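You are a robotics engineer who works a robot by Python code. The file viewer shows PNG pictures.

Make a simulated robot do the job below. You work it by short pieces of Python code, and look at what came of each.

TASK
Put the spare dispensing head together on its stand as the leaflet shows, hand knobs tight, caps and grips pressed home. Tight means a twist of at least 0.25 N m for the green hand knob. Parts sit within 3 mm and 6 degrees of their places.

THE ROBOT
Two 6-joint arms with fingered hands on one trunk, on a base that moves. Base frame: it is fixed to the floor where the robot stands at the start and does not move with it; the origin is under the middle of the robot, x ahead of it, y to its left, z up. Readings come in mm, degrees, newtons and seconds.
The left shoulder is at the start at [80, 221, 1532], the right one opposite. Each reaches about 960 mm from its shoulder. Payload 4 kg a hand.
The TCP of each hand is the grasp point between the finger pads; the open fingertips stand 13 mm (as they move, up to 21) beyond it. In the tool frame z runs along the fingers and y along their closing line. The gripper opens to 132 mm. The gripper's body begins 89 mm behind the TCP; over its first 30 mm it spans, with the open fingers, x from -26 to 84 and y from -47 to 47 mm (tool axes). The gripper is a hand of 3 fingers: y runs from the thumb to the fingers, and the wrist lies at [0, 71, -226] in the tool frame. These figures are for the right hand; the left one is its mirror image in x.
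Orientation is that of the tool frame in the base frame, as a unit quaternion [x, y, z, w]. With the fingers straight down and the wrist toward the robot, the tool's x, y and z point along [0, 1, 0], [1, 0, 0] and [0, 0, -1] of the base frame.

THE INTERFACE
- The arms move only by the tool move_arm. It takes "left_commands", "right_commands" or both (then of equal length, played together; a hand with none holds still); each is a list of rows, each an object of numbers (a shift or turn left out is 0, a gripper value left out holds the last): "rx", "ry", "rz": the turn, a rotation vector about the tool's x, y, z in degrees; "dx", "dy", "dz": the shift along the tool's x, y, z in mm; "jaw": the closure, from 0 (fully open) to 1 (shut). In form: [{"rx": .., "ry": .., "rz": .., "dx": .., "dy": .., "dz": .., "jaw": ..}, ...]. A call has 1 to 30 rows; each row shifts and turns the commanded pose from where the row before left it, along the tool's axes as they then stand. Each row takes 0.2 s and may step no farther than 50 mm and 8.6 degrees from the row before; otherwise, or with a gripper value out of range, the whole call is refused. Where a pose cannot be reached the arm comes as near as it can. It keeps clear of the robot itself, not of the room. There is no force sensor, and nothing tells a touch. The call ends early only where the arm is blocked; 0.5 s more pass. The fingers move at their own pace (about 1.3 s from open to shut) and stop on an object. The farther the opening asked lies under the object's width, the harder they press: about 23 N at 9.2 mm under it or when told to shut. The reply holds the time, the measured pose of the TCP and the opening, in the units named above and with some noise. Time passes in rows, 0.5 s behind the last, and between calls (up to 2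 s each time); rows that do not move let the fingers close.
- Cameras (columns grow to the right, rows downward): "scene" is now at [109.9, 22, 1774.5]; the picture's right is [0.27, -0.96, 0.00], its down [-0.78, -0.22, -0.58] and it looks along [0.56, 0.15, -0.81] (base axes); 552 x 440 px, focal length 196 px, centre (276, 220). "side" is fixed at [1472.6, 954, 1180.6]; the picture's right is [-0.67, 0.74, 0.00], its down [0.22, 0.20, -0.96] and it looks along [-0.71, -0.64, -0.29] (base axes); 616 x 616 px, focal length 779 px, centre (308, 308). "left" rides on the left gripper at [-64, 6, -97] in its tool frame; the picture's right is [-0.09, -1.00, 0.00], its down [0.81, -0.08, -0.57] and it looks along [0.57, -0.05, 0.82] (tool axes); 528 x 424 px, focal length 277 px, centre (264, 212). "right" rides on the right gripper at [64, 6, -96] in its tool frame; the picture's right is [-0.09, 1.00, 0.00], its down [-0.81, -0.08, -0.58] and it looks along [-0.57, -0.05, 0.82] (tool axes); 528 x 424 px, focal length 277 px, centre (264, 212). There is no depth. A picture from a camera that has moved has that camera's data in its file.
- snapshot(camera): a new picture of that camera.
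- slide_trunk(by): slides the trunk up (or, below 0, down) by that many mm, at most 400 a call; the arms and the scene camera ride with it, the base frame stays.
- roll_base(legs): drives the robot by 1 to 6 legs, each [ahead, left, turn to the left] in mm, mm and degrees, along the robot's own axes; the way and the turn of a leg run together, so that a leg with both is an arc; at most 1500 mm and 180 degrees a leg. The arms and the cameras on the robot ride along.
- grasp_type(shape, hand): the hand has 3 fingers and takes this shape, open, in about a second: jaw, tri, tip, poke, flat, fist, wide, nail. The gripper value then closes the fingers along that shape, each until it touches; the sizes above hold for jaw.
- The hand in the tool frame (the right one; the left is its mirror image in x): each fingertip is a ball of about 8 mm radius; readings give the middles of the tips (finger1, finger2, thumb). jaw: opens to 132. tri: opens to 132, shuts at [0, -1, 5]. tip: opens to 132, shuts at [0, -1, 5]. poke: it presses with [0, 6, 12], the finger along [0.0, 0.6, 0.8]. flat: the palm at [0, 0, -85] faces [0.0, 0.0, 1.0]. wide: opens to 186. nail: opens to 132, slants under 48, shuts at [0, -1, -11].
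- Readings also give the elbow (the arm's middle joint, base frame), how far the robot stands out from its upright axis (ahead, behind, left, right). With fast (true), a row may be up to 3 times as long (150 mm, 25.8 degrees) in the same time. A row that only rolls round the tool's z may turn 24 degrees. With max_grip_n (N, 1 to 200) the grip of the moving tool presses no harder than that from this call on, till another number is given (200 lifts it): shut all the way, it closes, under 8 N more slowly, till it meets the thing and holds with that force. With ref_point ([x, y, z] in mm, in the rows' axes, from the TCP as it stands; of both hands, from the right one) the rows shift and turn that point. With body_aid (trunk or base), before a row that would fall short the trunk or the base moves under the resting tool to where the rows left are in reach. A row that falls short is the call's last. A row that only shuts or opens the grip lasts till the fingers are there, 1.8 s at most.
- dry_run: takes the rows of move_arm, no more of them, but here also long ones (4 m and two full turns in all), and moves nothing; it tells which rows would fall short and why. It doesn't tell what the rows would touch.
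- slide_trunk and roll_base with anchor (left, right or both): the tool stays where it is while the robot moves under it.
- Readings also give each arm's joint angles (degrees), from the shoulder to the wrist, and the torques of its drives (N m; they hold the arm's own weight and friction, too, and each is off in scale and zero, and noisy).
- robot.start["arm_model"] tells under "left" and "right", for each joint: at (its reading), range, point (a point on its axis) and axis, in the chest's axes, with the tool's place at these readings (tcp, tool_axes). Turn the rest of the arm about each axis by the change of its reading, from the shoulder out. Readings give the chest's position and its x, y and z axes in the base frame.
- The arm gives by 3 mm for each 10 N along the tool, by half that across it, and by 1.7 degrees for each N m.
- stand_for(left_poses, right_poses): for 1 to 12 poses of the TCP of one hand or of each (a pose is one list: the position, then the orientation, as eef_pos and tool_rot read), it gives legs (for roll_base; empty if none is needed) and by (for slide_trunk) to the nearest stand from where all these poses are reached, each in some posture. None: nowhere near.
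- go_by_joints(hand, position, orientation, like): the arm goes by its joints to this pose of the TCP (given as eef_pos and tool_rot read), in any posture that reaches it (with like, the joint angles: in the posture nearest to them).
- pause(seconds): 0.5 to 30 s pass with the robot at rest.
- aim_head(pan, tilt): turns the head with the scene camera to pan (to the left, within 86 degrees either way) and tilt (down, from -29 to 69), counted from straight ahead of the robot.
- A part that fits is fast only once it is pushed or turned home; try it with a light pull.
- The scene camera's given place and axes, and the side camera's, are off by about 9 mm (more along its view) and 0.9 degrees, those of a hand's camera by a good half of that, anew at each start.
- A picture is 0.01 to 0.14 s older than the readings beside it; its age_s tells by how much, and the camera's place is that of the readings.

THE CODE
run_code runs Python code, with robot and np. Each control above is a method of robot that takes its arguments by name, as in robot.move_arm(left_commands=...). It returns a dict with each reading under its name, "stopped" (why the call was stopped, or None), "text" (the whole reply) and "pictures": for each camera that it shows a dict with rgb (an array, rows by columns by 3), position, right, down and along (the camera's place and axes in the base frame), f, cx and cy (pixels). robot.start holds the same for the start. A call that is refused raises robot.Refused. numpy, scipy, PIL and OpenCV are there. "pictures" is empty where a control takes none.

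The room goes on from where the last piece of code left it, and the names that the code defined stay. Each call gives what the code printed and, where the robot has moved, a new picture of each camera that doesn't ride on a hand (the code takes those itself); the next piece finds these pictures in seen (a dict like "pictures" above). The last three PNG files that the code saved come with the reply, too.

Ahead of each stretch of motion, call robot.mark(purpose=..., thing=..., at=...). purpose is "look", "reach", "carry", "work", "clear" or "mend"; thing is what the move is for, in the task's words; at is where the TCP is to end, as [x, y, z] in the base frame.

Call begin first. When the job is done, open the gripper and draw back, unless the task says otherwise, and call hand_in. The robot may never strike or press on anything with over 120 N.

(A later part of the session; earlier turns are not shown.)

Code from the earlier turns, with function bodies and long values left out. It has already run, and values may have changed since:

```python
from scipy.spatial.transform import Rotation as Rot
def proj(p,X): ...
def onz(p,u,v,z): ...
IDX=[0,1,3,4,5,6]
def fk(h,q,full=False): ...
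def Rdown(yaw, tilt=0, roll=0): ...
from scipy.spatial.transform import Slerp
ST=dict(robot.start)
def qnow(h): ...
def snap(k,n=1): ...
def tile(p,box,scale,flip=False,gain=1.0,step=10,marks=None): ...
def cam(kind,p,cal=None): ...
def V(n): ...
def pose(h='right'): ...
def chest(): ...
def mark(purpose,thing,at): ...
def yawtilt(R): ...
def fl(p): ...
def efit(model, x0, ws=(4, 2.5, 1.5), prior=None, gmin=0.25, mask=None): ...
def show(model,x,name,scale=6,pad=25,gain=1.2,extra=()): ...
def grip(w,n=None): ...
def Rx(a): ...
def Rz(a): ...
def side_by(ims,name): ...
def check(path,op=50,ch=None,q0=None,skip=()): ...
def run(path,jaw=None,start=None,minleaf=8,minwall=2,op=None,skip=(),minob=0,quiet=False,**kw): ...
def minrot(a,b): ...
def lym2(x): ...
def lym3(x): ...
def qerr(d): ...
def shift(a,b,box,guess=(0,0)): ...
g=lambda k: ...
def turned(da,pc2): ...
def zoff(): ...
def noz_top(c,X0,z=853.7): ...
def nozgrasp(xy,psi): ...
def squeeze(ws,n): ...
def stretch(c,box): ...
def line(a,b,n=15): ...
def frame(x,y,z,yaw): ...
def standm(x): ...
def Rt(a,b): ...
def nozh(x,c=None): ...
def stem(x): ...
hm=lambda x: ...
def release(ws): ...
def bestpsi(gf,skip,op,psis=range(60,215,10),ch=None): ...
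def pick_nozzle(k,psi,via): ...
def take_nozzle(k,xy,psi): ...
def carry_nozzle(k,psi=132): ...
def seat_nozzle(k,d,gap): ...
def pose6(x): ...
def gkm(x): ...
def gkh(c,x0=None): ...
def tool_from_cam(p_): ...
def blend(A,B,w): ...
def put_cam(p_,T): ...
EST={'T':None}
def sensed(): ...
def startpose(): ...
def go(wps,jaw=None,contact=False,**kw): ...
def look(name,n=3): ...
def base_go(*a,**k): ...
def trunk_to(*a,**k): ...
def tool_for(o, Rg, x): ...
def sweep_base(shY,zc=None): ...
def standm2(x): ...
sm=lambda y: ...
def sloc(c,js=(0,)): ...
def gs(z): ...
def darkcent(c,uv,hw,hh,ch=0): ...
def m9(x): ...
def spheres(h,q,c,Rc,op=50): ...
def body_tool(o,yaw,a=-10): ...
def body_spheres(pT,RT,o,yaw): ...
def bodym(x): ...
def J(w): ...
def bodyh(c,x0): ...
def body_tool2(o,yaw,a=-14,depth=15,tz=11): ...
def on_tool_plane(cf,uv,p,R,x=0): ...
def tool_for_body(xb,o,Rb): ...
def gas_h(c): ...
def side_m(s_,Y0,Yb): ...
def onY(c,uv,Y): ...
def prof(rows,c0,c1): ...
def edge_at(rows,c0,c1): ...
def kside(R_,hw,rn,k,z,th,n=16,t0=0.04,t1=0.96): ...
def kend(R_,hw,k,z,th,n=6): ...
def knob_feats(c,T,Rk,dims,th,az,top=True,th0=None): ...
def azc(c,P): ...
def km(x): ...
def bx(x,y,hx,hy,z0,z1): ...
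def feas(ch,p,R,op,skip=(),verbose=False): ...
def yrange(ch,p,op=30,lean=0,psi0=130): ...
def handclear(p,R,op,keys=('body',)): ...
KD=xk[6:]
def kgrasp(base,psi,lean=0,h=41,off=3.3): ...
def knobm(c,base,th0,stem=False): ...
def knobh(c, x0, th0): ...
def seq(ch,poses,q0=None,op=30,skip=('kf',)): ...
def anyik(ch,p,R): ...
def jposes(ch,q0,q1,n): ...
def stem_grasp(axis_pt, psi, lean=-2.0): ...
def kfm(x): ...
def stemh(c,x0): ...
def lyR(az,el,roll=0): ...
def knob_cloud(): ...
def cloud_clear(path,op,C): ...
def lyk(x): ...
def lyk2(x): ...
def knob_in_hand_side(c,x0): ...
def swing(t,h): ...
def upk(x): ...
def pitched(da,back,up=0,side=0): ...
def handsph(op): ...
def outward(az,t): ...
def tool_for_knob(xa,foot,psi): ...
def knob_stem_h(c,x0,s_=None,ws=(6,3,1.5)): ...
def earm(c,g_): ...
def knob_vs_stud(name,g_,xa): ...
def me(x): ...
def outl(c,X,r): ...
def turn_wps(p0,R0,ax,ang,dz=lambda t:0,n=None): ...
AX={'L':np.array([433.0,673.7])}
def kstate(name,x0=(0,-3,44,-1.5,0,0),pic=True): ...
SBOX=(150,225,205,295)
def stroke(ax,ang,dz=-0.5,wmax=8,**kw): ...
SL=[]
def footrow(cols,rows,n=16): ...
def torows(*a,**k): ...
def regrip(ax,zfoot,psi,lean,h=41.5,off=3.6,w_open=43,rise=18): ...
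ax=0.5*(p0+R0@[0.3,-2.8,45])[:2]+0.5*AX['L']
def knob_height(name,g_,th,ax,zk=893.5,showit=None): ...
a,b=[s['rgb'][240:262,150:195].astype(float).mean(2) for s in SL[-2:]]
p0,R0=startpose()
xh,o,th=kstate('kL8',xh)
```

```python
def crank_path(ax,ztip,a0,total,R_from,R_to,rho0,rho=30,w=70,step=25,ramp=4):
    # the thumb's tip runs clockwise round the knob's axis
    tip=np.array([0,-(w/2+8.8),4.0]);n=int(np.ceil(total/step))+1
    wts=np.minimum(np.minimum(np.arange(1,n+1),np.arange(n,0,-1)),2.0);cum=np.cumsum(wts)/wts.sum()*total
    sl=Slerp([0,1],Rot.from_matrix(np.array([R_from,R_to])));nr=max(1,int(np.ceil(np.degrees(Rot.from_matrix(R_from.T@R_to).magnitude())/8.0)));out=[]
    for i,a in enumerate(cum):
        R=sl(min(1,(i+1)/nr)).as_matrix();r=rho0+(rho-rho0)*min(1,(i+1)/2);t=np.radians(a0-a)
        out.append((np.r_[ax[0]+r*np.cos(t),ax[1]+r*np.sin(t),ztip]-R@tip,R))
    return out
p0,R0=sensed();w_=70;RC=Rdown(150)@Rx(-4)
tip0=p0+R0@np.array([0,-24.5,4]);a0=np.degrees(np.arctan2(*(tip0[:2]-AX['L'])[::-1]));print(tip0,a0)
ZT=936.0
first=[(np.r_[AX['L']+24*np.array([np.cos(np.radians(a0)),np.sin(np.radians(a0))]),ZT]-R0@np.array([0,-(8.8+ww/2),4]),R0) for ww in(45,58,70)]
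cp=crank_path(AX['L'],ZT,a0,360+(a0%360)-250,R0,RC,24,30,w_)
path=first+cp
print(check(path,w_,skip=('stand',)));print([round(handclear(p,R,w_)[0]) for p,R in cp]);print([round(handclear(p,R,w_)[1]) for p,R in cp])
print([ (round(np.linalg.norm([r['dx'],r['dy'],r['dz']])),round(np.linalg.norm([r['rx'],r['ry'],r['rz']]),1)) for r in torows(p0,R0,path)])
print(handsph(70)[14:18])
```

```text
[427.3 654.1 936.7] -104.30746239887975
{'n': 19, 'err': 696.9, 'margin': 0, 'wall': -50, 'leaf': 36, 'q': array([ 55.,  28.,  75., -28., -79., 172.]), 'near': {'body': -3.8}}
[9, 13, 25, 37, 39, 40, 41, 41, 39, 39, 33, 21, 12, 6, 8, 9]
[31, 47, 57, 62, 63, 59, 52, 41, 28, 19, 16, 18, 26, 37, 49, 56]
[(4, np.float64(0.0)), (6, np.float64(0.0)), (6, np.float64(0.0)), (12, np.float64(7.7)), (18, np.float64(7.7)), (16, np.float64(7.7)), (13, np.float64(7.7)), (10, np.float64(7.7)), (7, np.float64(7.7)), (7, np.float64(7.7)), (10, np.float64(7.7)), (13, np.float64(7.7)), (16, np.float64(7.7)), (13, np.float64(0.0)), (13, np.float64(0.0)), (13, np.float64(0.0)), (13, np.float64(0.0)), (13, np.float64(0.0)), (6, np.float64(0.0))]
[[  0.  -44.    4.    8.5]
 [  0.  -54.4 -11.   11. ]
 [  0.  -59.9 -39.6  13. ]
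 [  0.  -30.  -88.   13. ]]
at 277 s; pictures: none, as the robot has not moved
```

```python
def crank_path(ax,ztip,a0,total,R_from,R_to,w0,w1,rho=30,step=25):
    n=int(np.ceil(total/step))+1
    wts=np.minimum(np.minimum(np.arange(1,n+1),np.arange(n,0,-1)),2.0);cum=np.cumsum(wts)/wts.sum()*total
    sl=Slerp([0,1],Rot.from_matrix(np.array([R_from,R_to])));nr=max(1,int(np.ceil(np.degrees(Rot.from_matrix(R_from.T@R_to).magnitude())/8.3)));out=[];ws=[]
    for i,a in enumerate(cum):
        R=sl(min(1,(i+1)/nr)).as_matrix();t=np.radians(a0-a);w=np.interp(i,[1,3],[w0,w1]) if i!=2 else w1;w=w0 if i<2 else w1
        wgeo=np.interp(i,[1,3],[w0,w1]);r=rho if 0<i<n-1 else rho-1.5
        out.append((np.r_[ax[0]+r*np.cos(t),ax[1]+r*np.sin(t),ztip]-R@np.array([0,-(wgeo/2+8.8),4.0]),R));ws.append(w)
    return out,ws
RC=Rdown(163)
cp,ws_=crank_path(AX['L'],ZT,a0,360+(a0%360)-180,R0,RC,47,58)
path=[(p0,R0)]+cp
print(check(path,58,skip=('stand',)));print([round(handclear(p,R,w)[0]) for (p,R),w in zip(cp,ws_)]);print([round(handclear(p,R,w)[1]) for (p,R),w in zip(cp,ws_)])
print(check.tr.round())
```

```text
{'n': 20, 'err': 0.0, 'margin': 8, 'wall': 4, 'leaf': 21, 'q': array([  52.,   16.,   88.,  -26.,  -73., -139.]), 'near': {'body': 0.1}}
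[9, 15, 21, 35, 39, 40, 41, 41, 40, 39, 38, 26, 16, 9, 9, 14, 22, 33, 39]
[36, 51, 58, 64, 65, 62, 54, 39, 26, 17, 13, 15, 22, 33, 45, 57, 67, 72, 71]
[[  54.   50.   30.  -33. -106.  -53.    0.    9.]
 [  53.   44.   42.  -36. -107.  -62.    0.    8.]
 [  51.   39.   52.  -39. -106.  -71.    0.    9.]
 [  49.   35.   57.  -40. -104.  -77.    0.   11.]
 [  47.   33.   60.  -41. -101.  -83.    0.   14.]
 [  46.   32.   63.  -41.  -97.  -89.    0.   18.]
 [  46.   31.   64.  -41.  -92.  -96.    0.   23.]
 [  47.   31.   65.  -40.  -87. -102.    0.   28.]
 [  48.   30.   66.  -38.  -82. -110.    0.   33.]
 [  50.   29.   69.  -35.  -77. -119.    0.   38.]
 [  52.   27.   71.  -31.  -72. -128.    0.   43.]
 [  54.   25.   75.  -25.  -68. -139.    0.   33.]
 [  56.   24.   77.  -25.  -68. -140.    0.   32.]
 [  56.   22.   79.  -24.  -69. -142.    0.   30.]
 [  57.   20.   82.  -24.  -69. -142.    0.   30.]
 [  56.   18.   85.  -24.  -70. -142.    0.   30.]
 [  55.   16.   87.  -24.  -71. -142.    0.   30.]
 [  54.   15.   89.  -25.  -72. -141.    0.   31.]
 [  53.   15.   89.  -26.  -73. -139.    0.   33.]
 [  52.   16.   88.  -26.  -73. -139.    0.   33.]]
at 277 s; pictures: none, as the robot has not moved
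```

```python
def do_crank(cp,ws_,open_first=True):
    st=startpose();path=([st] if open_first else [])+cp;jw=[J(w) for w in ([ws_[0]] if open_first else [])+ws_]
    mark('work','green hand knob',cp[-1][0])
    r=run(path,jw,start=st,op=47,skip=('stand',),minleaf=0,minwall=0);S_=sensed();EST['T']=blend(path[-1],S_,0.6);print('sensed - aim',S_[0]-path[-1][0])
def kfree(name,ax,zk=895.5,th0=None):
    c=look(name,4);az=azc(c,np.r_[ax,900]);best=None
    for t0 in(np.arange(0,120,10) if th0 is None else [th0]):
        def mk_(x):
            F=knob_feats(c,frame(x[0],x[1],zk,0),np.eye(3),KD,x[2],az,th0=t0);return F[:-4]+F[-1:]
        x=efit(mk_,[*ax,t0],ws=(6,3,1.5),gmin=0.1)
        cf=fl(c);rgb=cf['rgb'].astype(float);gm=(rgb[...,1]>1.35*rgb[...,0]+4)&(rgb[...,1]>rgb[...,2]*1.02)
        def fr(P):uv=proj(cf,P).round().astype(int);return gm[np.clip(uv[:,1],0,423),np.clip(uv[:,0],0,527)].mean()
        T=frame(x[0],x[1],zk,x[2]);sc=fr(T(np.vstack([line((13,y,45),(23,y,44),8)@Rz(120*k).T for k in range(3) for y in(-3,0,3)])))
        if best is None or sc>best[0]:best=(sc,x,t0,efit.info)
    sc,x,t0,info=best
    def mk_(x):
        F=knob_feats(c,frame(x[0],x[1],zk,0),np.eye(3),KD,x[2],az,th0=t0);return F[:-4]+F[-1:]
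    print('knob',x.round(1),'lobe mod 120: %.1f'%(x[2]%120),info,round(sc,2))
    s_=cam('side',snap('side',6));cf=fl(c);uv=proj(cf,np.array([[*ax,zk+35]]))[0].astype(int);box=(max(0,uv[0]-100),max(0,uv[1]-90),min(528,uv[0]+100),min(424,uv[1]+90))
    side_by([tile(stretch(cf,box),box,4.4,step=20,marks=[proj(cf,P) for _,P in mk_(x)]),tile(stretch(s_,SBOX),SBOX,12,step=5)],'h.png');return x
do_crank(cp,ws_)
x=kfree('kL9',AX['L']);footrow((171,177),(278,288))
```

```text
{'n': 20, 'err': 0.0, 'margin': 8, 'wall': 5, 'leaf': 21, 'q': array([  52.,   16.,   88.,  -26.,  -73., -139.]), 'near': {'body': 9.4}}
tcp [367.  686.3 939.7] yaw/tilt/roll [162.8  -0.1   0.3] w 55.5 tips [[11.7, 35.9, 4.2], [-11.8, 36.6, 5.2], [0.3, -36.0, 4.1]] err [-0.8  1.1 -0.3] [ 0.3  0.1 -0.2]
sensed - aim [-0.6  1.6 -0.1]
knob [431.6 673.7  11.2] lobe mod 120: 11.2 n 46/52 med 0.44 0.32
profile [ 65.6  64.8  64.6  57.7  42.7  40.3  51.4  58.6 109.4 111.7]
at 283 s; pictures: scene, side, h.png
```

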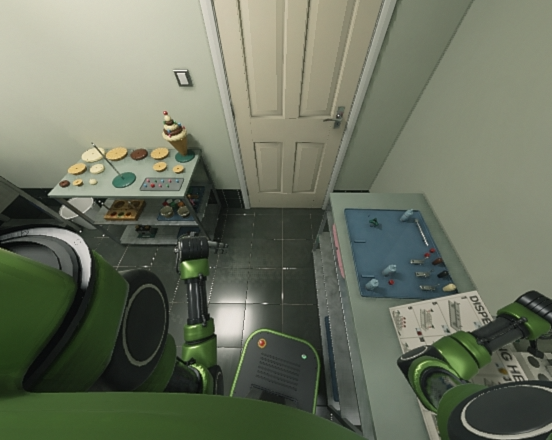

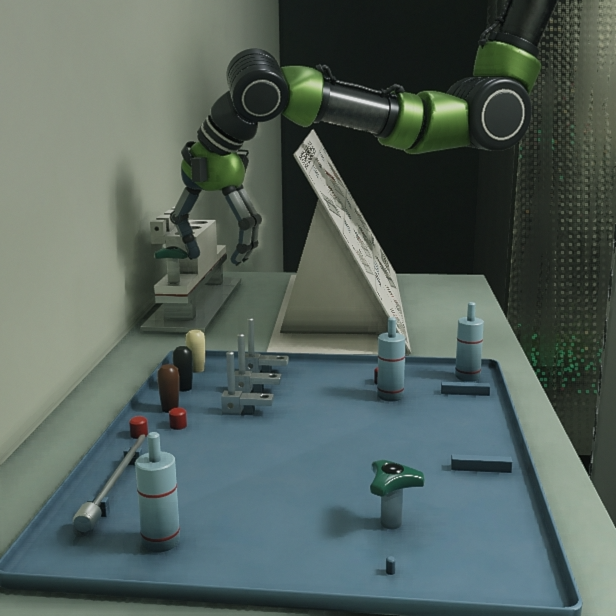

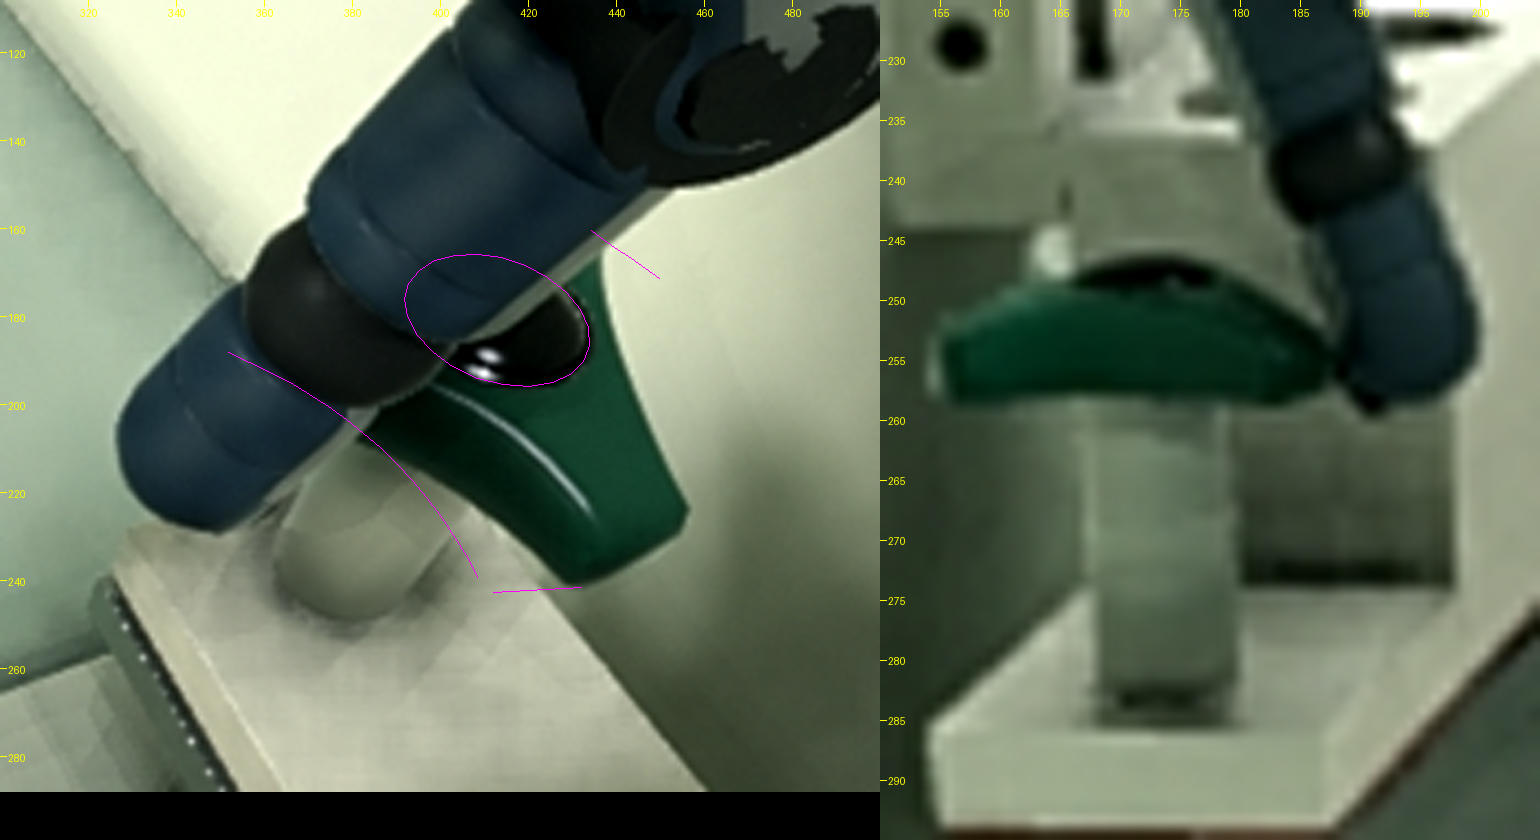

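```python
def toprow(s,cols,rows):
    G=s['rgb'].astype(float).mean(2);v=G[rows[0]:rows[1],cols[0]:cols[1]].mean(1);hi=np.median(v[:2]);k=v.argmin();lo=v[k]
    return rows[0]+np.clip((v[:k+1]-lo)/(hi-lo),0,1).sum(),v.round()
for s in SL:print(toprow(s,(170,173),(241,250)))
s_=SL[-1]
print(proj(s_,np.array([[433,674,888.5],[433,690,888.5],[433,690,878.5],[433,674,888.5+51],[433,668,888.5+50.2]])))
G=s_['rgb'].astype(float).mean(2);print(G[282:298,158:165].mean(1).round())
c=V('kL9');cf=fl(c)
for uv in[(430,241),(456,227)]:
    P=onz(cf,*uv,893+37.2);print(P,np.degrees(np.arctan2(P[1]-673.7,P[0]-432.6)),np.hypot(P[1]-673.7,P[0]-432.6))
s2=cam('side',snap('side',16));box=(160,270,190,292);tile(stretch(s2,box),box,30,step=2).save('s.png')
```

```text
(np.float64(245.38437001594897), array([65., 67., 72., 83., 46., 31., 36., 52., 67.]))
(np.float64(245.6461366181411), array([71., 75., 80., 86., 56., 25., 24., 42., 54.]))
(np.float64(245.6510067114094), array([72., 75., 80., 85., 56., 25., 24., 42., 54.]))
(np.float64(246.50850661625708), array([79., 80., 80., 84., 88., 50., 22., 21., 34.]))
[[174.1 284.8]
 [171.4 287.7]
 [171.8 294.4]
 [172.1 250.4]
 [173.1 250. ]]
[116. 114. 111. 111. 113. 113. 113. 113. 114. 114. 111. 105.  44.  51.  93.  90.]
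[429.2 650.3 930.2] -98.19070947332358 23.653614622198127
[445.1 651.5 930.2] -60.65071888563879 25.439856125260214
at 283 s; pictures: s.png
```

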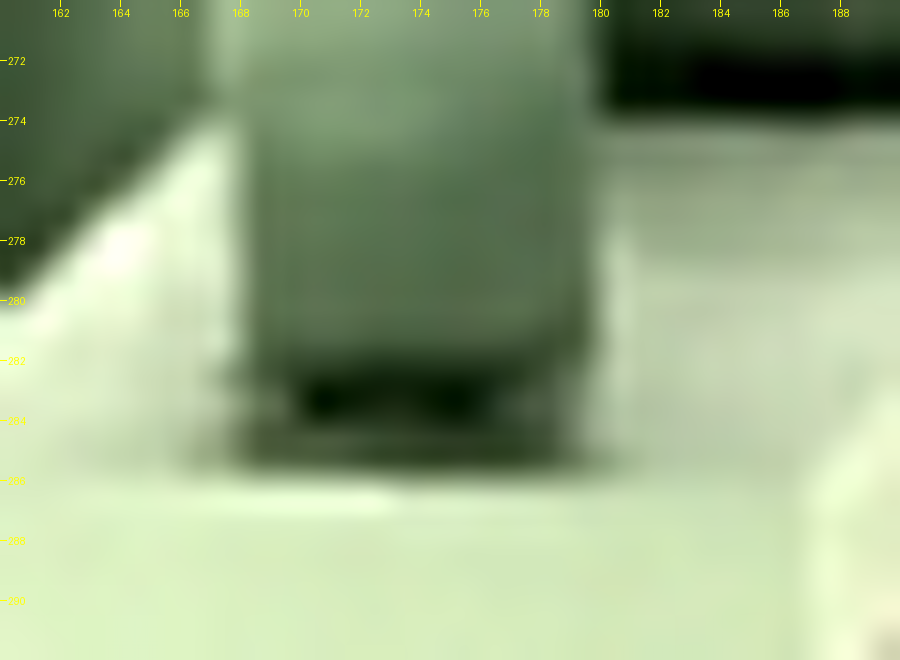

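```python
cp,ws_=crank_path(AX['L'],ZT-0.5,180,540,RC,RC,58,58,step=28)
do_crank(cp,ws_,open_first=False)
def kfree(name,ax,zk,th0):
    c=look(name,4);az=azc(c,np.r_[ax,900])
    def mk_(x):
        F=knob_feats(c,frame(x[0],x[1],zk,0),np.eye(3),KD,x[2],az,th0=th0);return F[:-4]+F[-1:]
    x=efit(mk_,[*ax,th0],ws=(9,5,2.5,1.5),gmin=0.1);print('knob',x.round(1),efit.info)
    s_=cam('side',snap('side',6));cf=fl(c);uv=proj(cf,np.array([[*ax,zk+35]]))[0].astype(int);box=(max(0,uv[0]-100),max(0,uv[1]-90),min(528,uv[0]+100),min(424,uv[1]+90))
    side_by([tile(stretch(cf,box),box,4.4,step=20,marks=[proj(cf,P) for _,P in mk_(x)]),tile(stretch(s_,SBOX),SBOX,12,step=5)],'h.png');return x
x=kfree('kL10',AX['L'],894,-20);footrow((171,177),(278,288));print(toprow(SL[-1],(170,173),(241,252)))
```

```text
{'n': 21, 'err': 0.0, 'margin': 30, 'wall': 14, 'leaf': 21, 'q': array([  54.,   25.,   75.,  -25.,  -68., -139.]), 'near': {'body': 11.0}}
tcp [424.3 688.2 939.6] yaw/tilt/roll [163.5   0.1   0.5] w 58.0 tips [[11.7, 35.9, 4.2], [-11.8, 36.6, 5.2], [0.1, -38.4, 3.8]] err [-0.4  2.9  0.1] [ 0.5 -0.1  0.5]
sensed - aim [-0.3  3.   0.6]
knob [432.  671.9 -22.3] n 52/52 med 0.46
profile [ 67.9  67.3  66.6  60.   45.6  39.   50.9  74.4 104.7 108.1]
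(np.float64(247.80445722501798), array([ 96.,  96.,  96.,  95.,  98., 100.,  70.,  31.,  19.,  28.,  50.]))
at 287 s; pictures: scene, side, h.png
```

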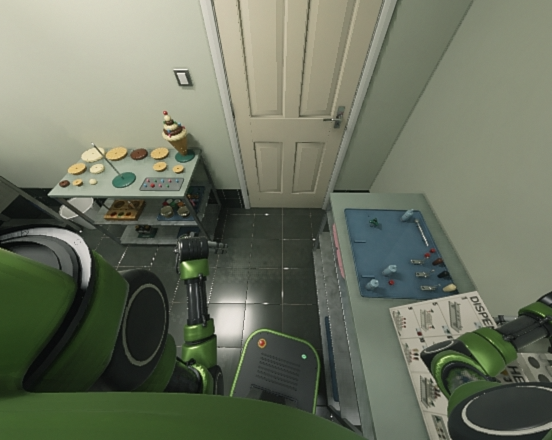

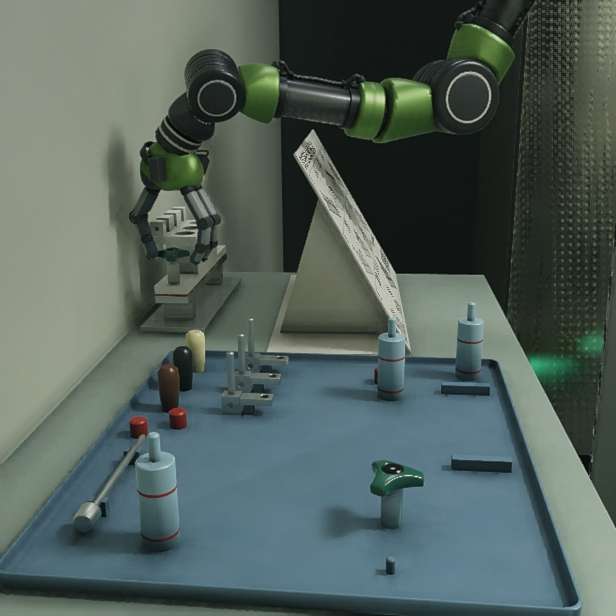

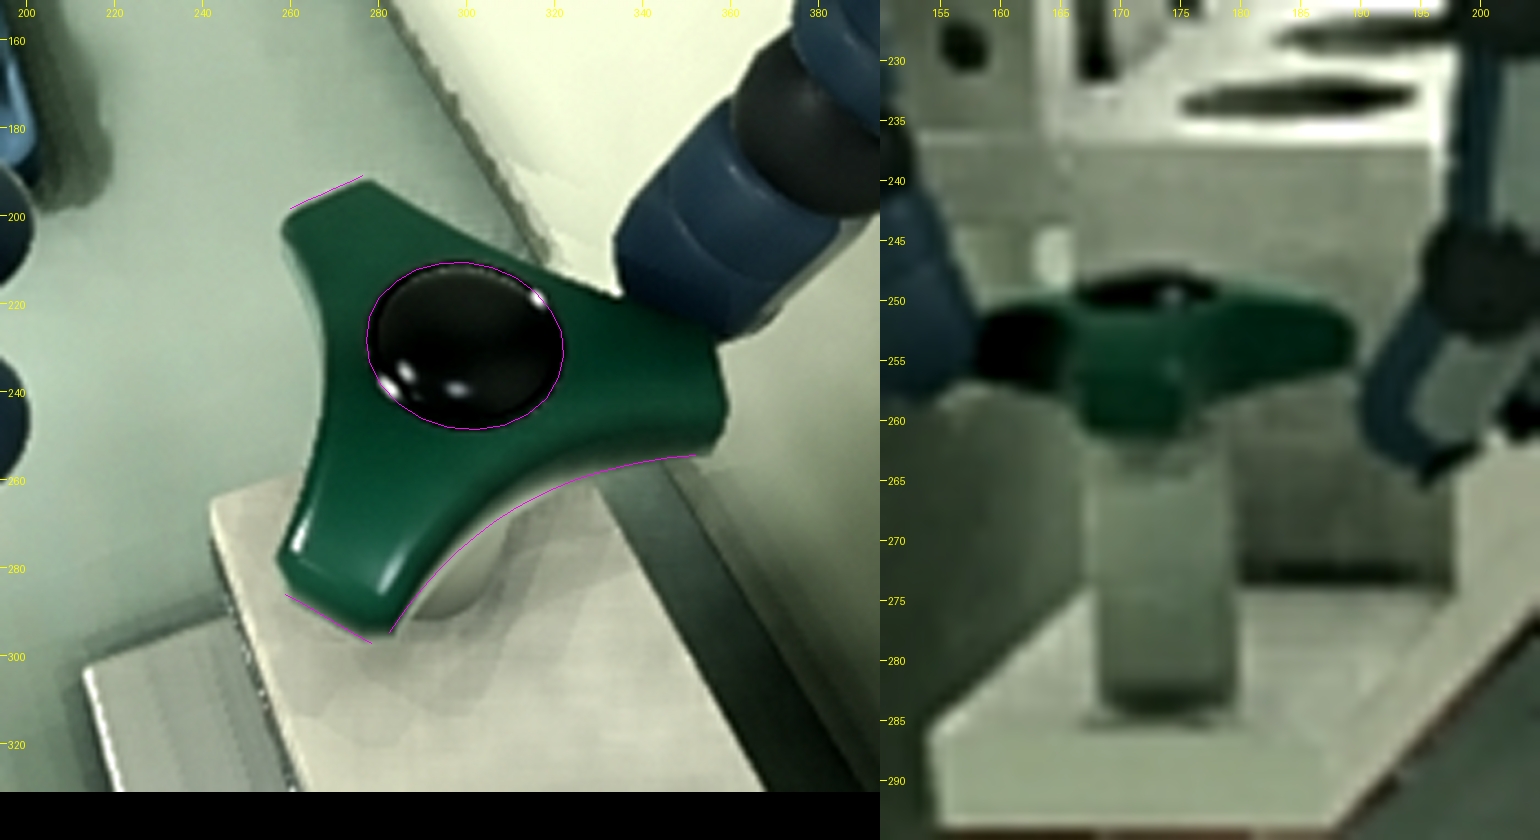

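```python
def move_to_head(ax,zfoot,psi,lean,w_from,h=41.5,off=3.6,rise=19,back=(0,0,0)):
    p0,R0=startpose();pT,RT=kgrasp(np.r_[ax,zfoot],psi,lean,h,off);mark('reach','green hand knob',pT)
    wps=[(p0+np.array(back)+[0,0,rise],R0),(pT+[0,0,rise],RT),(pT,RT)]
    go(wps,jaw=lambda n:[J(w_from)]*2+[J(43)]*(n-2),rad=9,wmax=8.3,acc=14,vend=6,op=45,skip=('stand',),minleaf=0,minwall=0)
move_to_head(AX['L'],890.8,98,1.5,58,back=(0,4,0))
grip(0,25)
xh,o,th=kstate('kL11',(1,-3,44,-1.5,0,0))
def tqavg(n=12):
    return np.mean([robot.snapshot(camera='right')['right_joint torques'] for _ in range(n)],0)
r=robot.snapshot(camera='right');print(list(r.keys())[:30])
```

```text
{'n': 13, 'err': 0.0, 'margin': 14, 'wall': 16, 'leaf': 33, 'q': array([ 53.,  40.,  48., -40., -98., -78.]), 'near': {'body': 7.0}}
tcp [432.5 676.7 936. ] yaw/tilt/roll [97.7  0.1 -1.9] w 44.2 tips [[12.2, 28.9, 5.6], [-12.1, 30.4, 4.8], [-0.6, -30.6, 4.2]] err [ 0.6 -1.2 -0.7] [-0.5  0.1 -0.3]
sensed - aim [ 0.1 -2.3 -0.5]
grip: tcp [431.2 676.9 937.2] yaw/tilt/roll [97.8  0.1 -1.9] w 32.5 tips [[12.8, 21.1, 6.0], [-11.7, 31.8, 4.9], [0.1, -25.1, 3.9]] None
in hand [ 0.2 -0.3 42.4 -2.3  0.6 -1.6] n 78/78 med 0.22 foot [431.9 674.9 894. ] lobe 99.4 tq [ 1.6 22.4 -0.1  7.3 -1.   0.1  0.2]
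['stopped', 'text', 'taken', 'pictures']
at 292 s; pictures: scene, side, h.png
```

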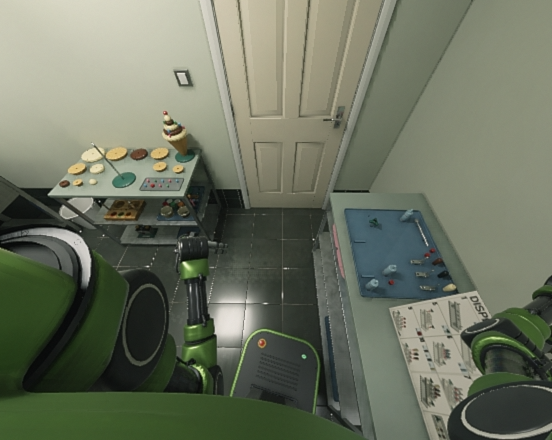

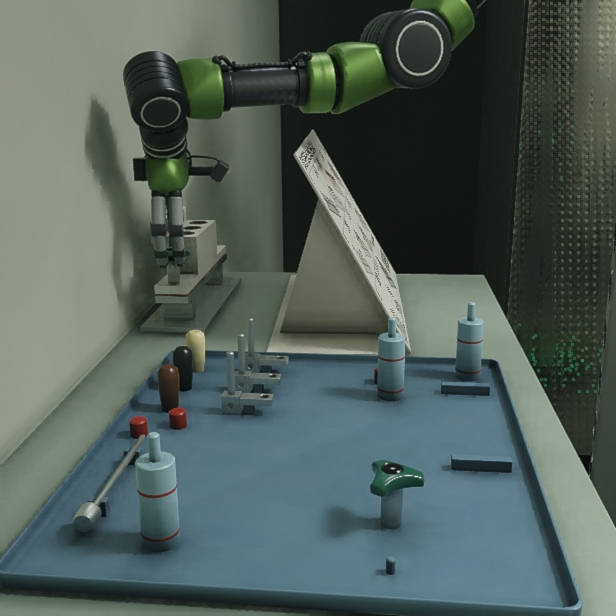

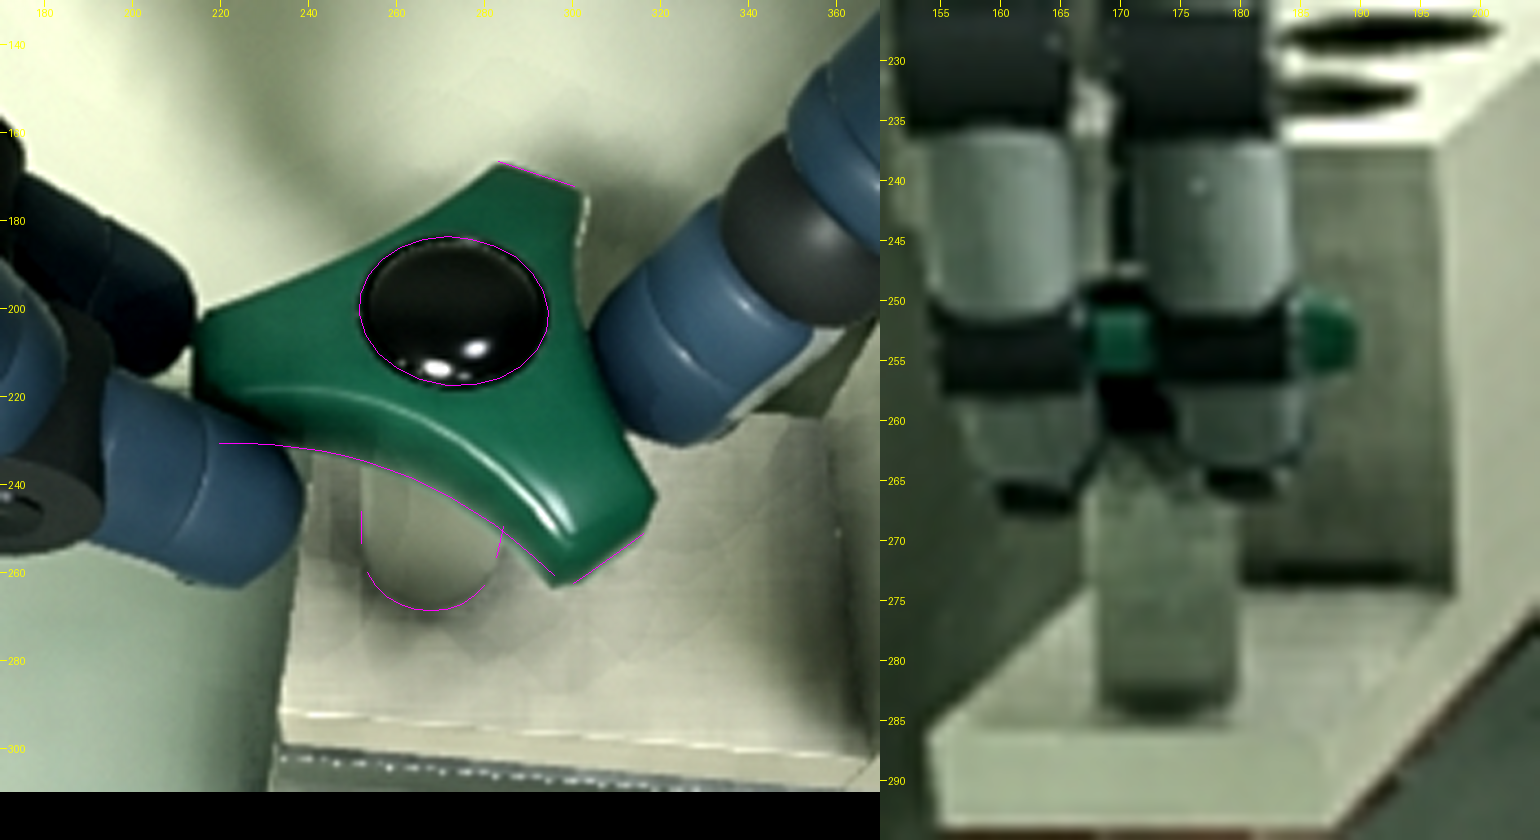

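```python
def jtq(q,tq,ch=None):
    # wrench at the TCP that would explain the torque change (chest axes -> table)
    p,R,pts,axs=fk('right',q,True);Jm=np.array([np.r_[np.cross(a,(p-b)/1000),a] for a,b in zip(axs,pts)]);w=np.linalg.solve(Jm,tq);Rc=chest()[1];return Rc@w[:3],Rc@w[3:]
tq0=np.array(ST['right_joint torques'])[IDX];ps0=yawtilt(pose()[1])[0]
def twist(ax,ang):
    p0,R0=startpose();wps=turn_wps(p0,R0,ax,ang);mark('work','green hand knob',wps[-1][0])
    go(wps,rad=2,wmax=4,acc=16,op=33,skip=('stand',),minleaf=0,minwall=0,contact=True,quiet=True)
    print('yaw lag %.2f'%(yawtilt(go.sensed[1])[0]-yawtilt(go.last[1])[0]),'tq',np.array(ST['right_joint torques'])[IDX]-tq0)
p0,R0=startpose();axL=(p0+R0@[-0.6,-0.8,44])[:2];print(axL,yawtilt(R0),yawtilt(sensed()[1]))
twist(axL,-12)
xh,o,th=kstate('kL12',xh)
```

```text
[432.7 674.5] (np.float64(97.83972086043325), np.float64(0.10031563980433988), np.float64(-1.7659635537677976)) (np.float64(97.86370140331782), np.float64(-0.008603971575652906), np.float64(-1.9982260813082595))
tcp [428.3 676.8 936.2] yaw/tilt/roll [86.1 -0.8 -1.9] w 27.8 tips [[11.1, 14.7, 6.8], [-12.6, 27.2, 3.9], [0.1, -25.1, 3.9]] err [-4.1  0.1 -0.2] [-0.1  0.5  0.2]
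sensed - aim [-3.8  0.1 -0.4]
yaw lag 0.22 tq [ 1.6  2.6  0.3 -0.5  0.5  0.5]
in hand [-1.9 -0.4 42.  -2.1  0.6 -7.9] n 78/78 med 0.23 foot [434.1 674.8 894.4] lobe 93.7 tq [ 3.2 24.9 -0.2  7.6 -1.6  0.6  0.8]
at 294 s; pictures: scene, side, h.png
```

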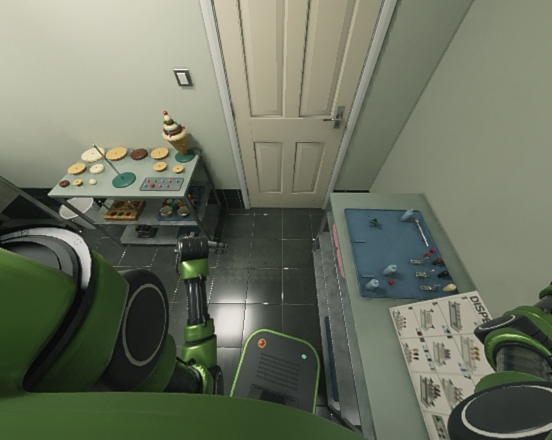

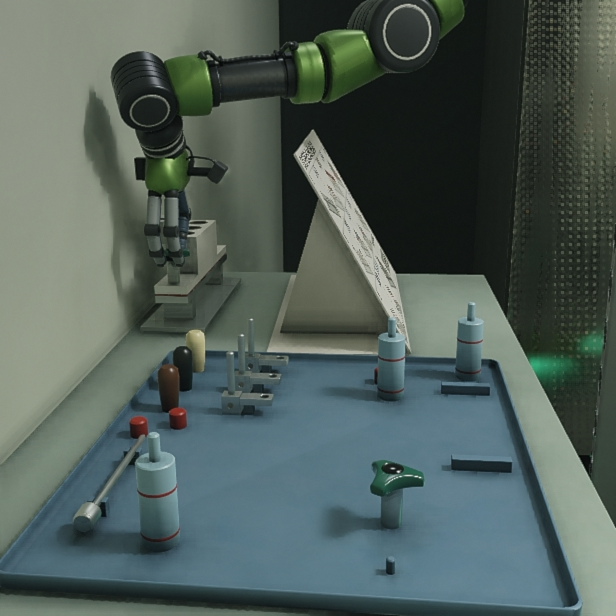

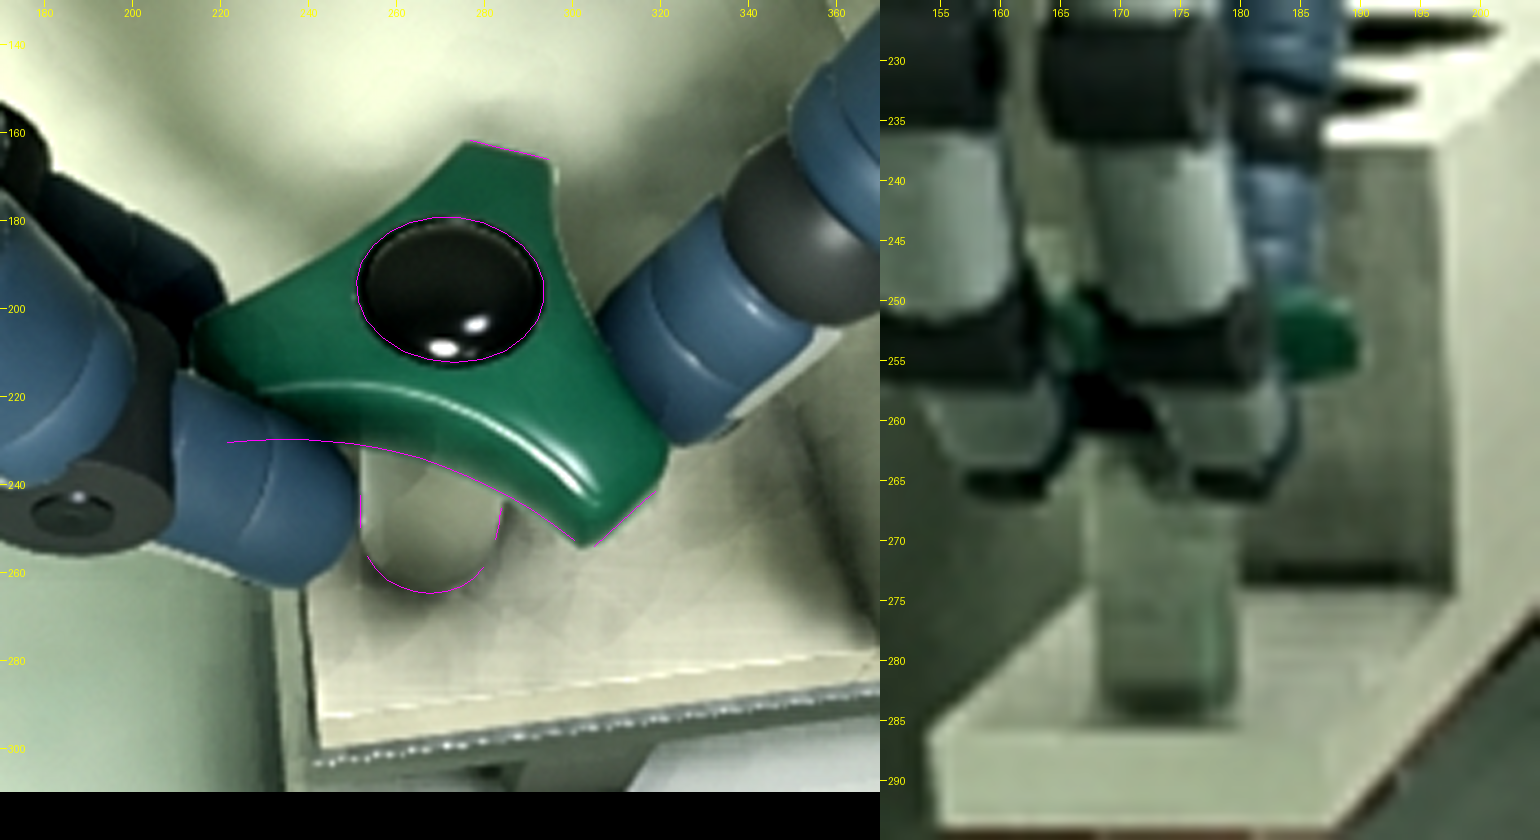

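```python
def twist(ax,ang,shift=(0,0,0)):
    p0,R0=startpose();wps=turn_wps(p0,R0,ax,ang);n=len(wps);wps=[(p+np.array(shift)*(i+1)/n,R) for i,(p,R) in enumerate(wps)];mark('work','green hand knob',wps[-1][0])
    go(wps,rad=2,wmax=4,acc=16,op=33,skip=('stand',),minleaf=0,minwall=0,contact=True,quiet=True)
    print('yaw lag %.2f (reading %.2f)'%(yawtilt(go.sensed[1])[0]-yawtilt(go.last[1])[0],yawtilt(pose()[1])[0]-yawtilt(go.last[1])[0]),'tq',np.array(ST['right_joint torques'])[IDX]-tq0,jtq(qnow('right'),np.array(ST['right_joint torques'])[IDX]-tq0))
twist(axL,-12,(-2.5,0,0))
xh,o,th=kstate('kL13',xh+[-1,0,0,0,0,-5])
```

```text
tcp [428.7 676.8 935.8] yaw/tilt/roll [74.1 -0.7 -1.6] w 27.7 tips [[11.1, 14.7, 6.8], [-12.6, 27.2, 3.9], [-0.6, -24.3, 2.7]] err [-1.7  0.2 -0.6] [0.1 0.1 0.3]
sensed - aim [-1.3  0.4 -0.6]
yaw lag 0.31 (reading 0.28) tq [ 0.6  1.7 -0.9 -0.1 -0.3  0.3] (array([23.3,  8.8, -9.5]), array([-2.9,  5.4, -1.9]))
in hand [-2.1 -0.  42.  -1.6  0.7 -8.7] n 80/84 med 0.39 foot [431.9 674.8 894.4] lobe 82.5 tq [ 2.2 24.1 -0.1  6.4 -1.2 -0.1  0.6]
at 295 s; pictures: scene, side, h.png
```

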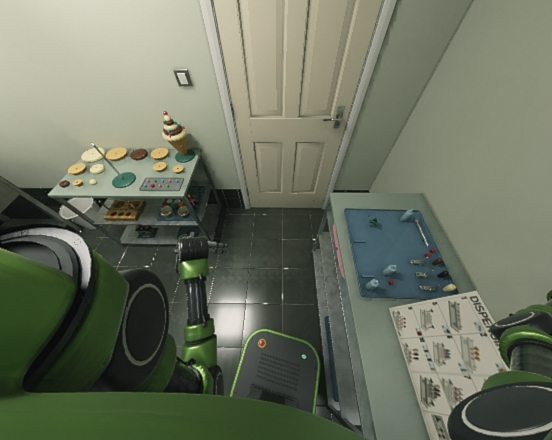

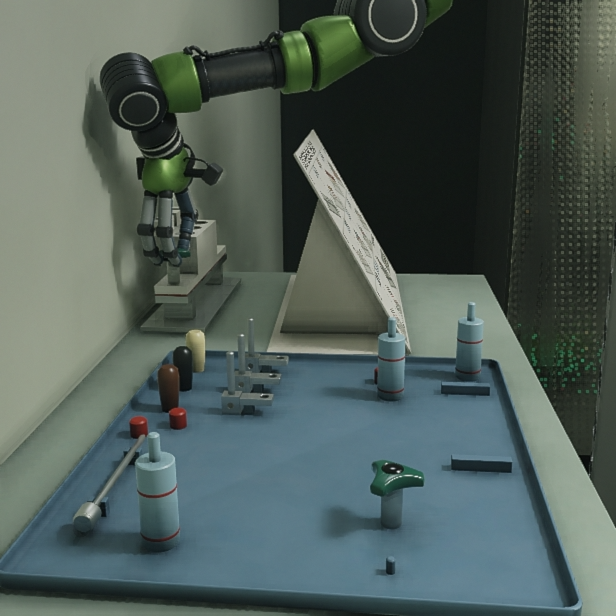

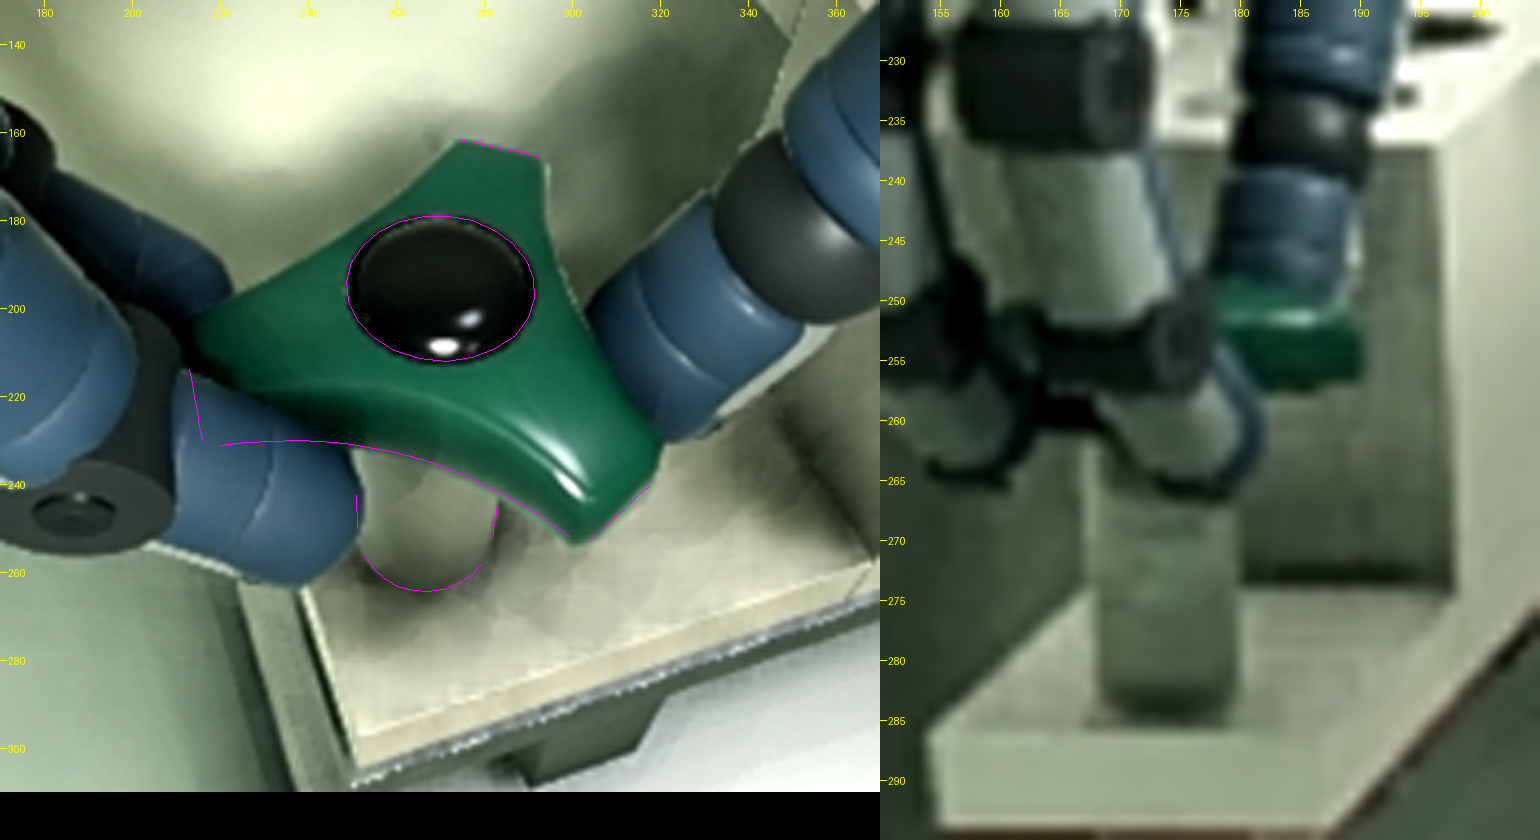

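```python
def regrip(ax,zfoot,psi,lean,h=41.5,off=3.6,xoff=0,w_open=44,rise=18,pre=None):
    p0,R0=startpose();pT,RT=kgrasp(np.r_[ax,zfoot],psi,lean,h,off);pT=pT+RT[:,0]*xoff
    mark('reach','green hand knob',pT)
    pre=np.zeros(3) if pre is None else np.array(pre)
    pu=p0+pre+[0,0,rise];path=[(p0,R0),(p0+pre+[0,0,rise*0.45],R0),(pu,R0)]
    ps0=np.degrees(np.arctan2(R0[1,1],R0[0,1]));d=(psi-ps0+180)%360-180
    n=int(np.ceil(abs(d)/17))+1;wts=np.minimum(np.minimum(np.arange(1,n+1),np.arange(n,0,-1)),2.0);cum=np.cumsum(wts)/wts.sum()
    for t in cum:path.append((pu,R0@Rz(-d*t)))
    path+=[(pT+[0,0,rise-1],RT),(pT+[0,0,rise*0.55],RT),(pT+[0,0,rise*0.18],RT),(pT,RT)]
    r=run(path,J(w_open),start=(p0,R0),op=w_open,skip=('stand',),minleaf=0,minwall=0)
    S_=sensed();EST['T']=blend(path[-1],S_,0.6);print('sensed - aim',S_[0]-pT)
regrip(AX['L'],891.5,186,1.0,off=3.0,xoff=5.0,w_open=45)
xh,o,th=kstate('kL14',(-4.5,-2.5,44,-1,0,-16))
```

```text
{'n': 15, 'err': 0.0, 'margin': 3, 'wall': 8, 'leaf': 20, 'q': array([  59.,   22.,   79.,   -8.,  -60., -168.]), 'near': {'body': 6.6}}
tcp [429.6 669.6 937.5] yaw/tilt/roll [-174.3    1.3    0.1] w 45.1 tips [[11.6, 30.8, 6.2], [-12.6, 29.8, 4.4], [0.3, -31.9, 3.6]] err [-0.2  0.7  0.1] [-0.  -0.3 -0.3]
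sensed - aim [-0.6  0.5  0.8]
in hand [ -3.2  -2.8  44.5  -1.6   0.8 -17.4] n 84/84 med 0.24 foot [432.9 672.7 893.4] lobe -156.8 tq [ 0.3 16.1 -0.1  6.9 -0.2  0.4  0.1]
at 300 s; pictures: scene, side, h.png
```

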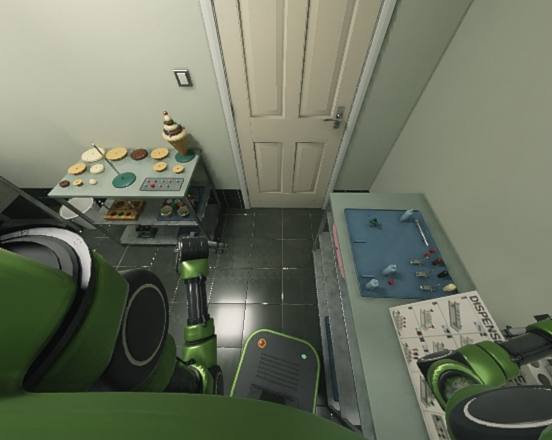

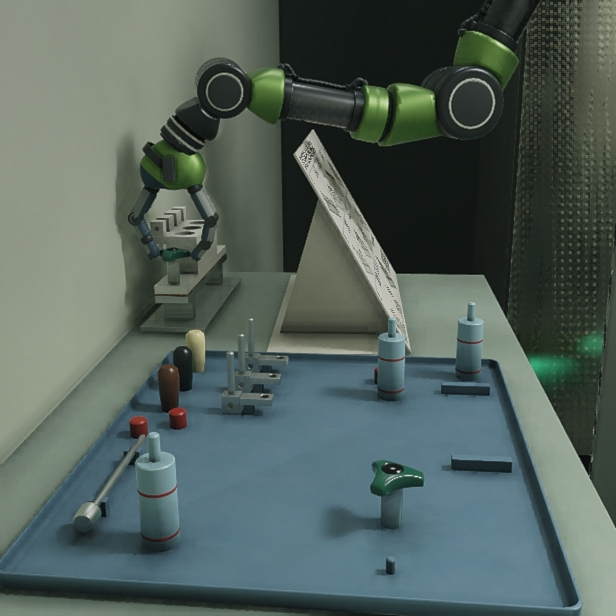

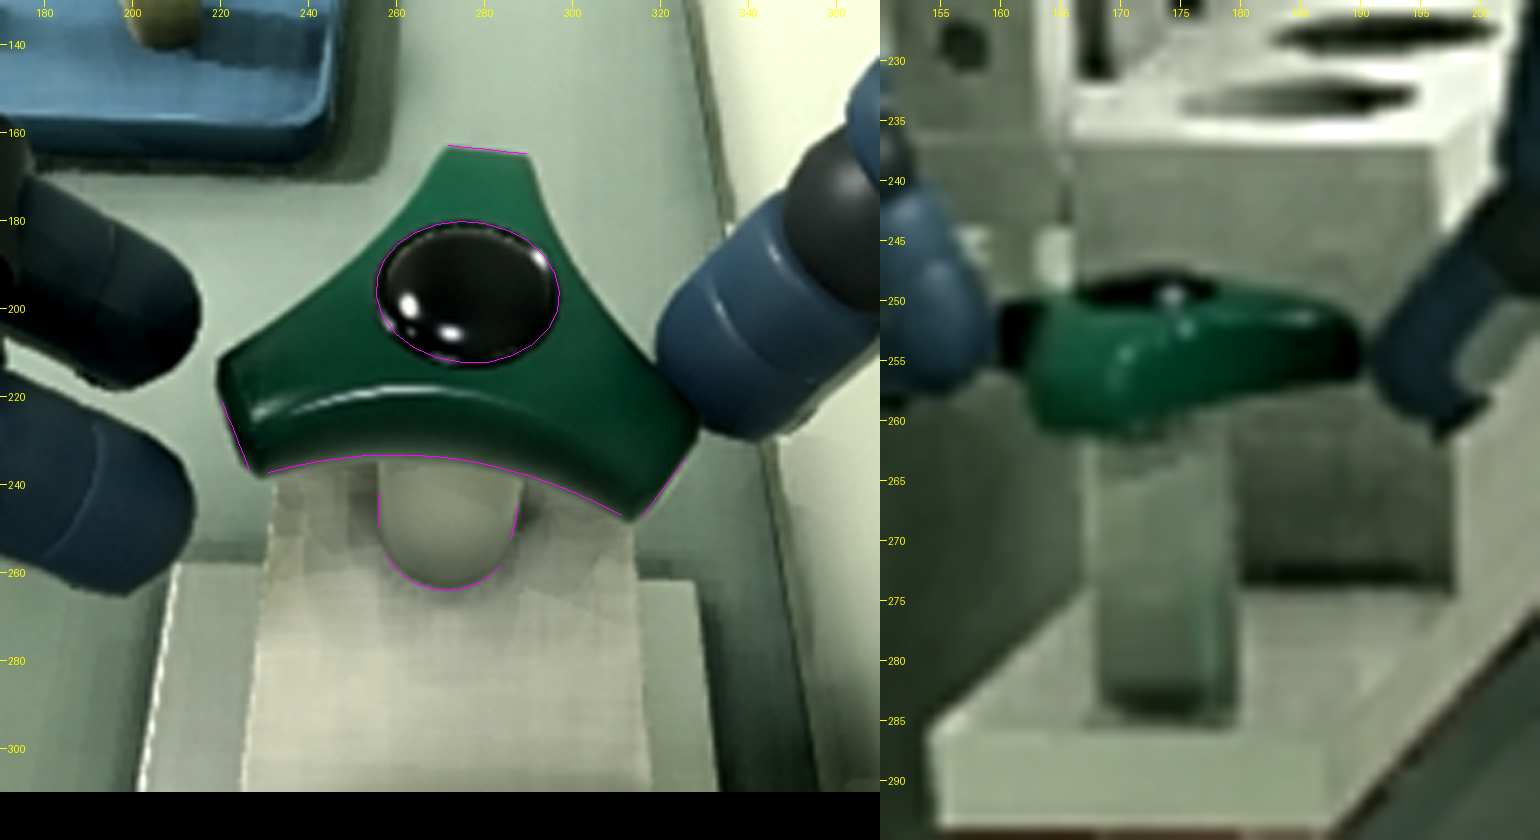

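```python
grip(0,25)
S_=sensed();p0,R0=startpose();print('after grip: sensed-aim',S_[0]-p0,yawtilt(S_[1])[0]-yawtilt(R0)[0])
tq0=np.array(ST['right_joint torques'])[IDX];print(tq0)
xh,o,th=kstate('kL15',xh,pic=False)
axL=(S_[0]+S_[1]@(xh[:3]+[-1,0,1.7]))[:2];print(axL)
twist(axL,-30)
xh,o,th=kstate('kL16',xh)
```

```text
grip: tcp [429.3 668.6 936.1] yaw/tilt/roll [-174.1    1.1    0. ] w 36.0 tips [[11.5, 22.2, 5.1], [-12.5, 19.8, 5.1], [-0.1, -29.9, 2.6]] None
after grip: sensed-aim [-0.1 -0.2 -1.6] 0.12885895244673407
[ 2.  19.3  9.1 -0.6  0.6 -0.1]
in hand [ -3.3  -3.1  43.   -1.6   1.  -16.2] n 84/84 med 0.15 foot [433.2 672.9 894.9] lobe -158.1 tq [ 2.  19.3 -0.2  9.1 -0.6  0.6 -0.1]
[432.9 673.7]
tcp [427.8 671.5 936.4] yaw/tilt/roll [156.8   1.   -0.3] w 36.0 tips [[11.5, 22.2, 5.1], [-12.5, 19.8, 5.1], [-0.1, -29.9, 2.6]] err [ 0.1  0.  -1.5] [0.2 0.1 1. ]
sensed - aim [-0.6 -0.9 -1.7]
yaw lag 0.93 (reading 1.00) tq [ 0.3  0.4 -0.7 -1.  -0.8  0.1] (array([ 3.2,  2.4, -0.5]), array([-1.5,  0.9, -1.1]))
in hand [ -3.6  -2.9  43.4  -1.1   0.6 -18. ] n 84/84 med 0.21 foot [432.7 673.2 894.5] lobe 173.8 tq [ 2.3 19.7 -0.3  8.3 -1.6 -0.2 -0. ]
at 304 s; pictures: scene, side, h.png
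```

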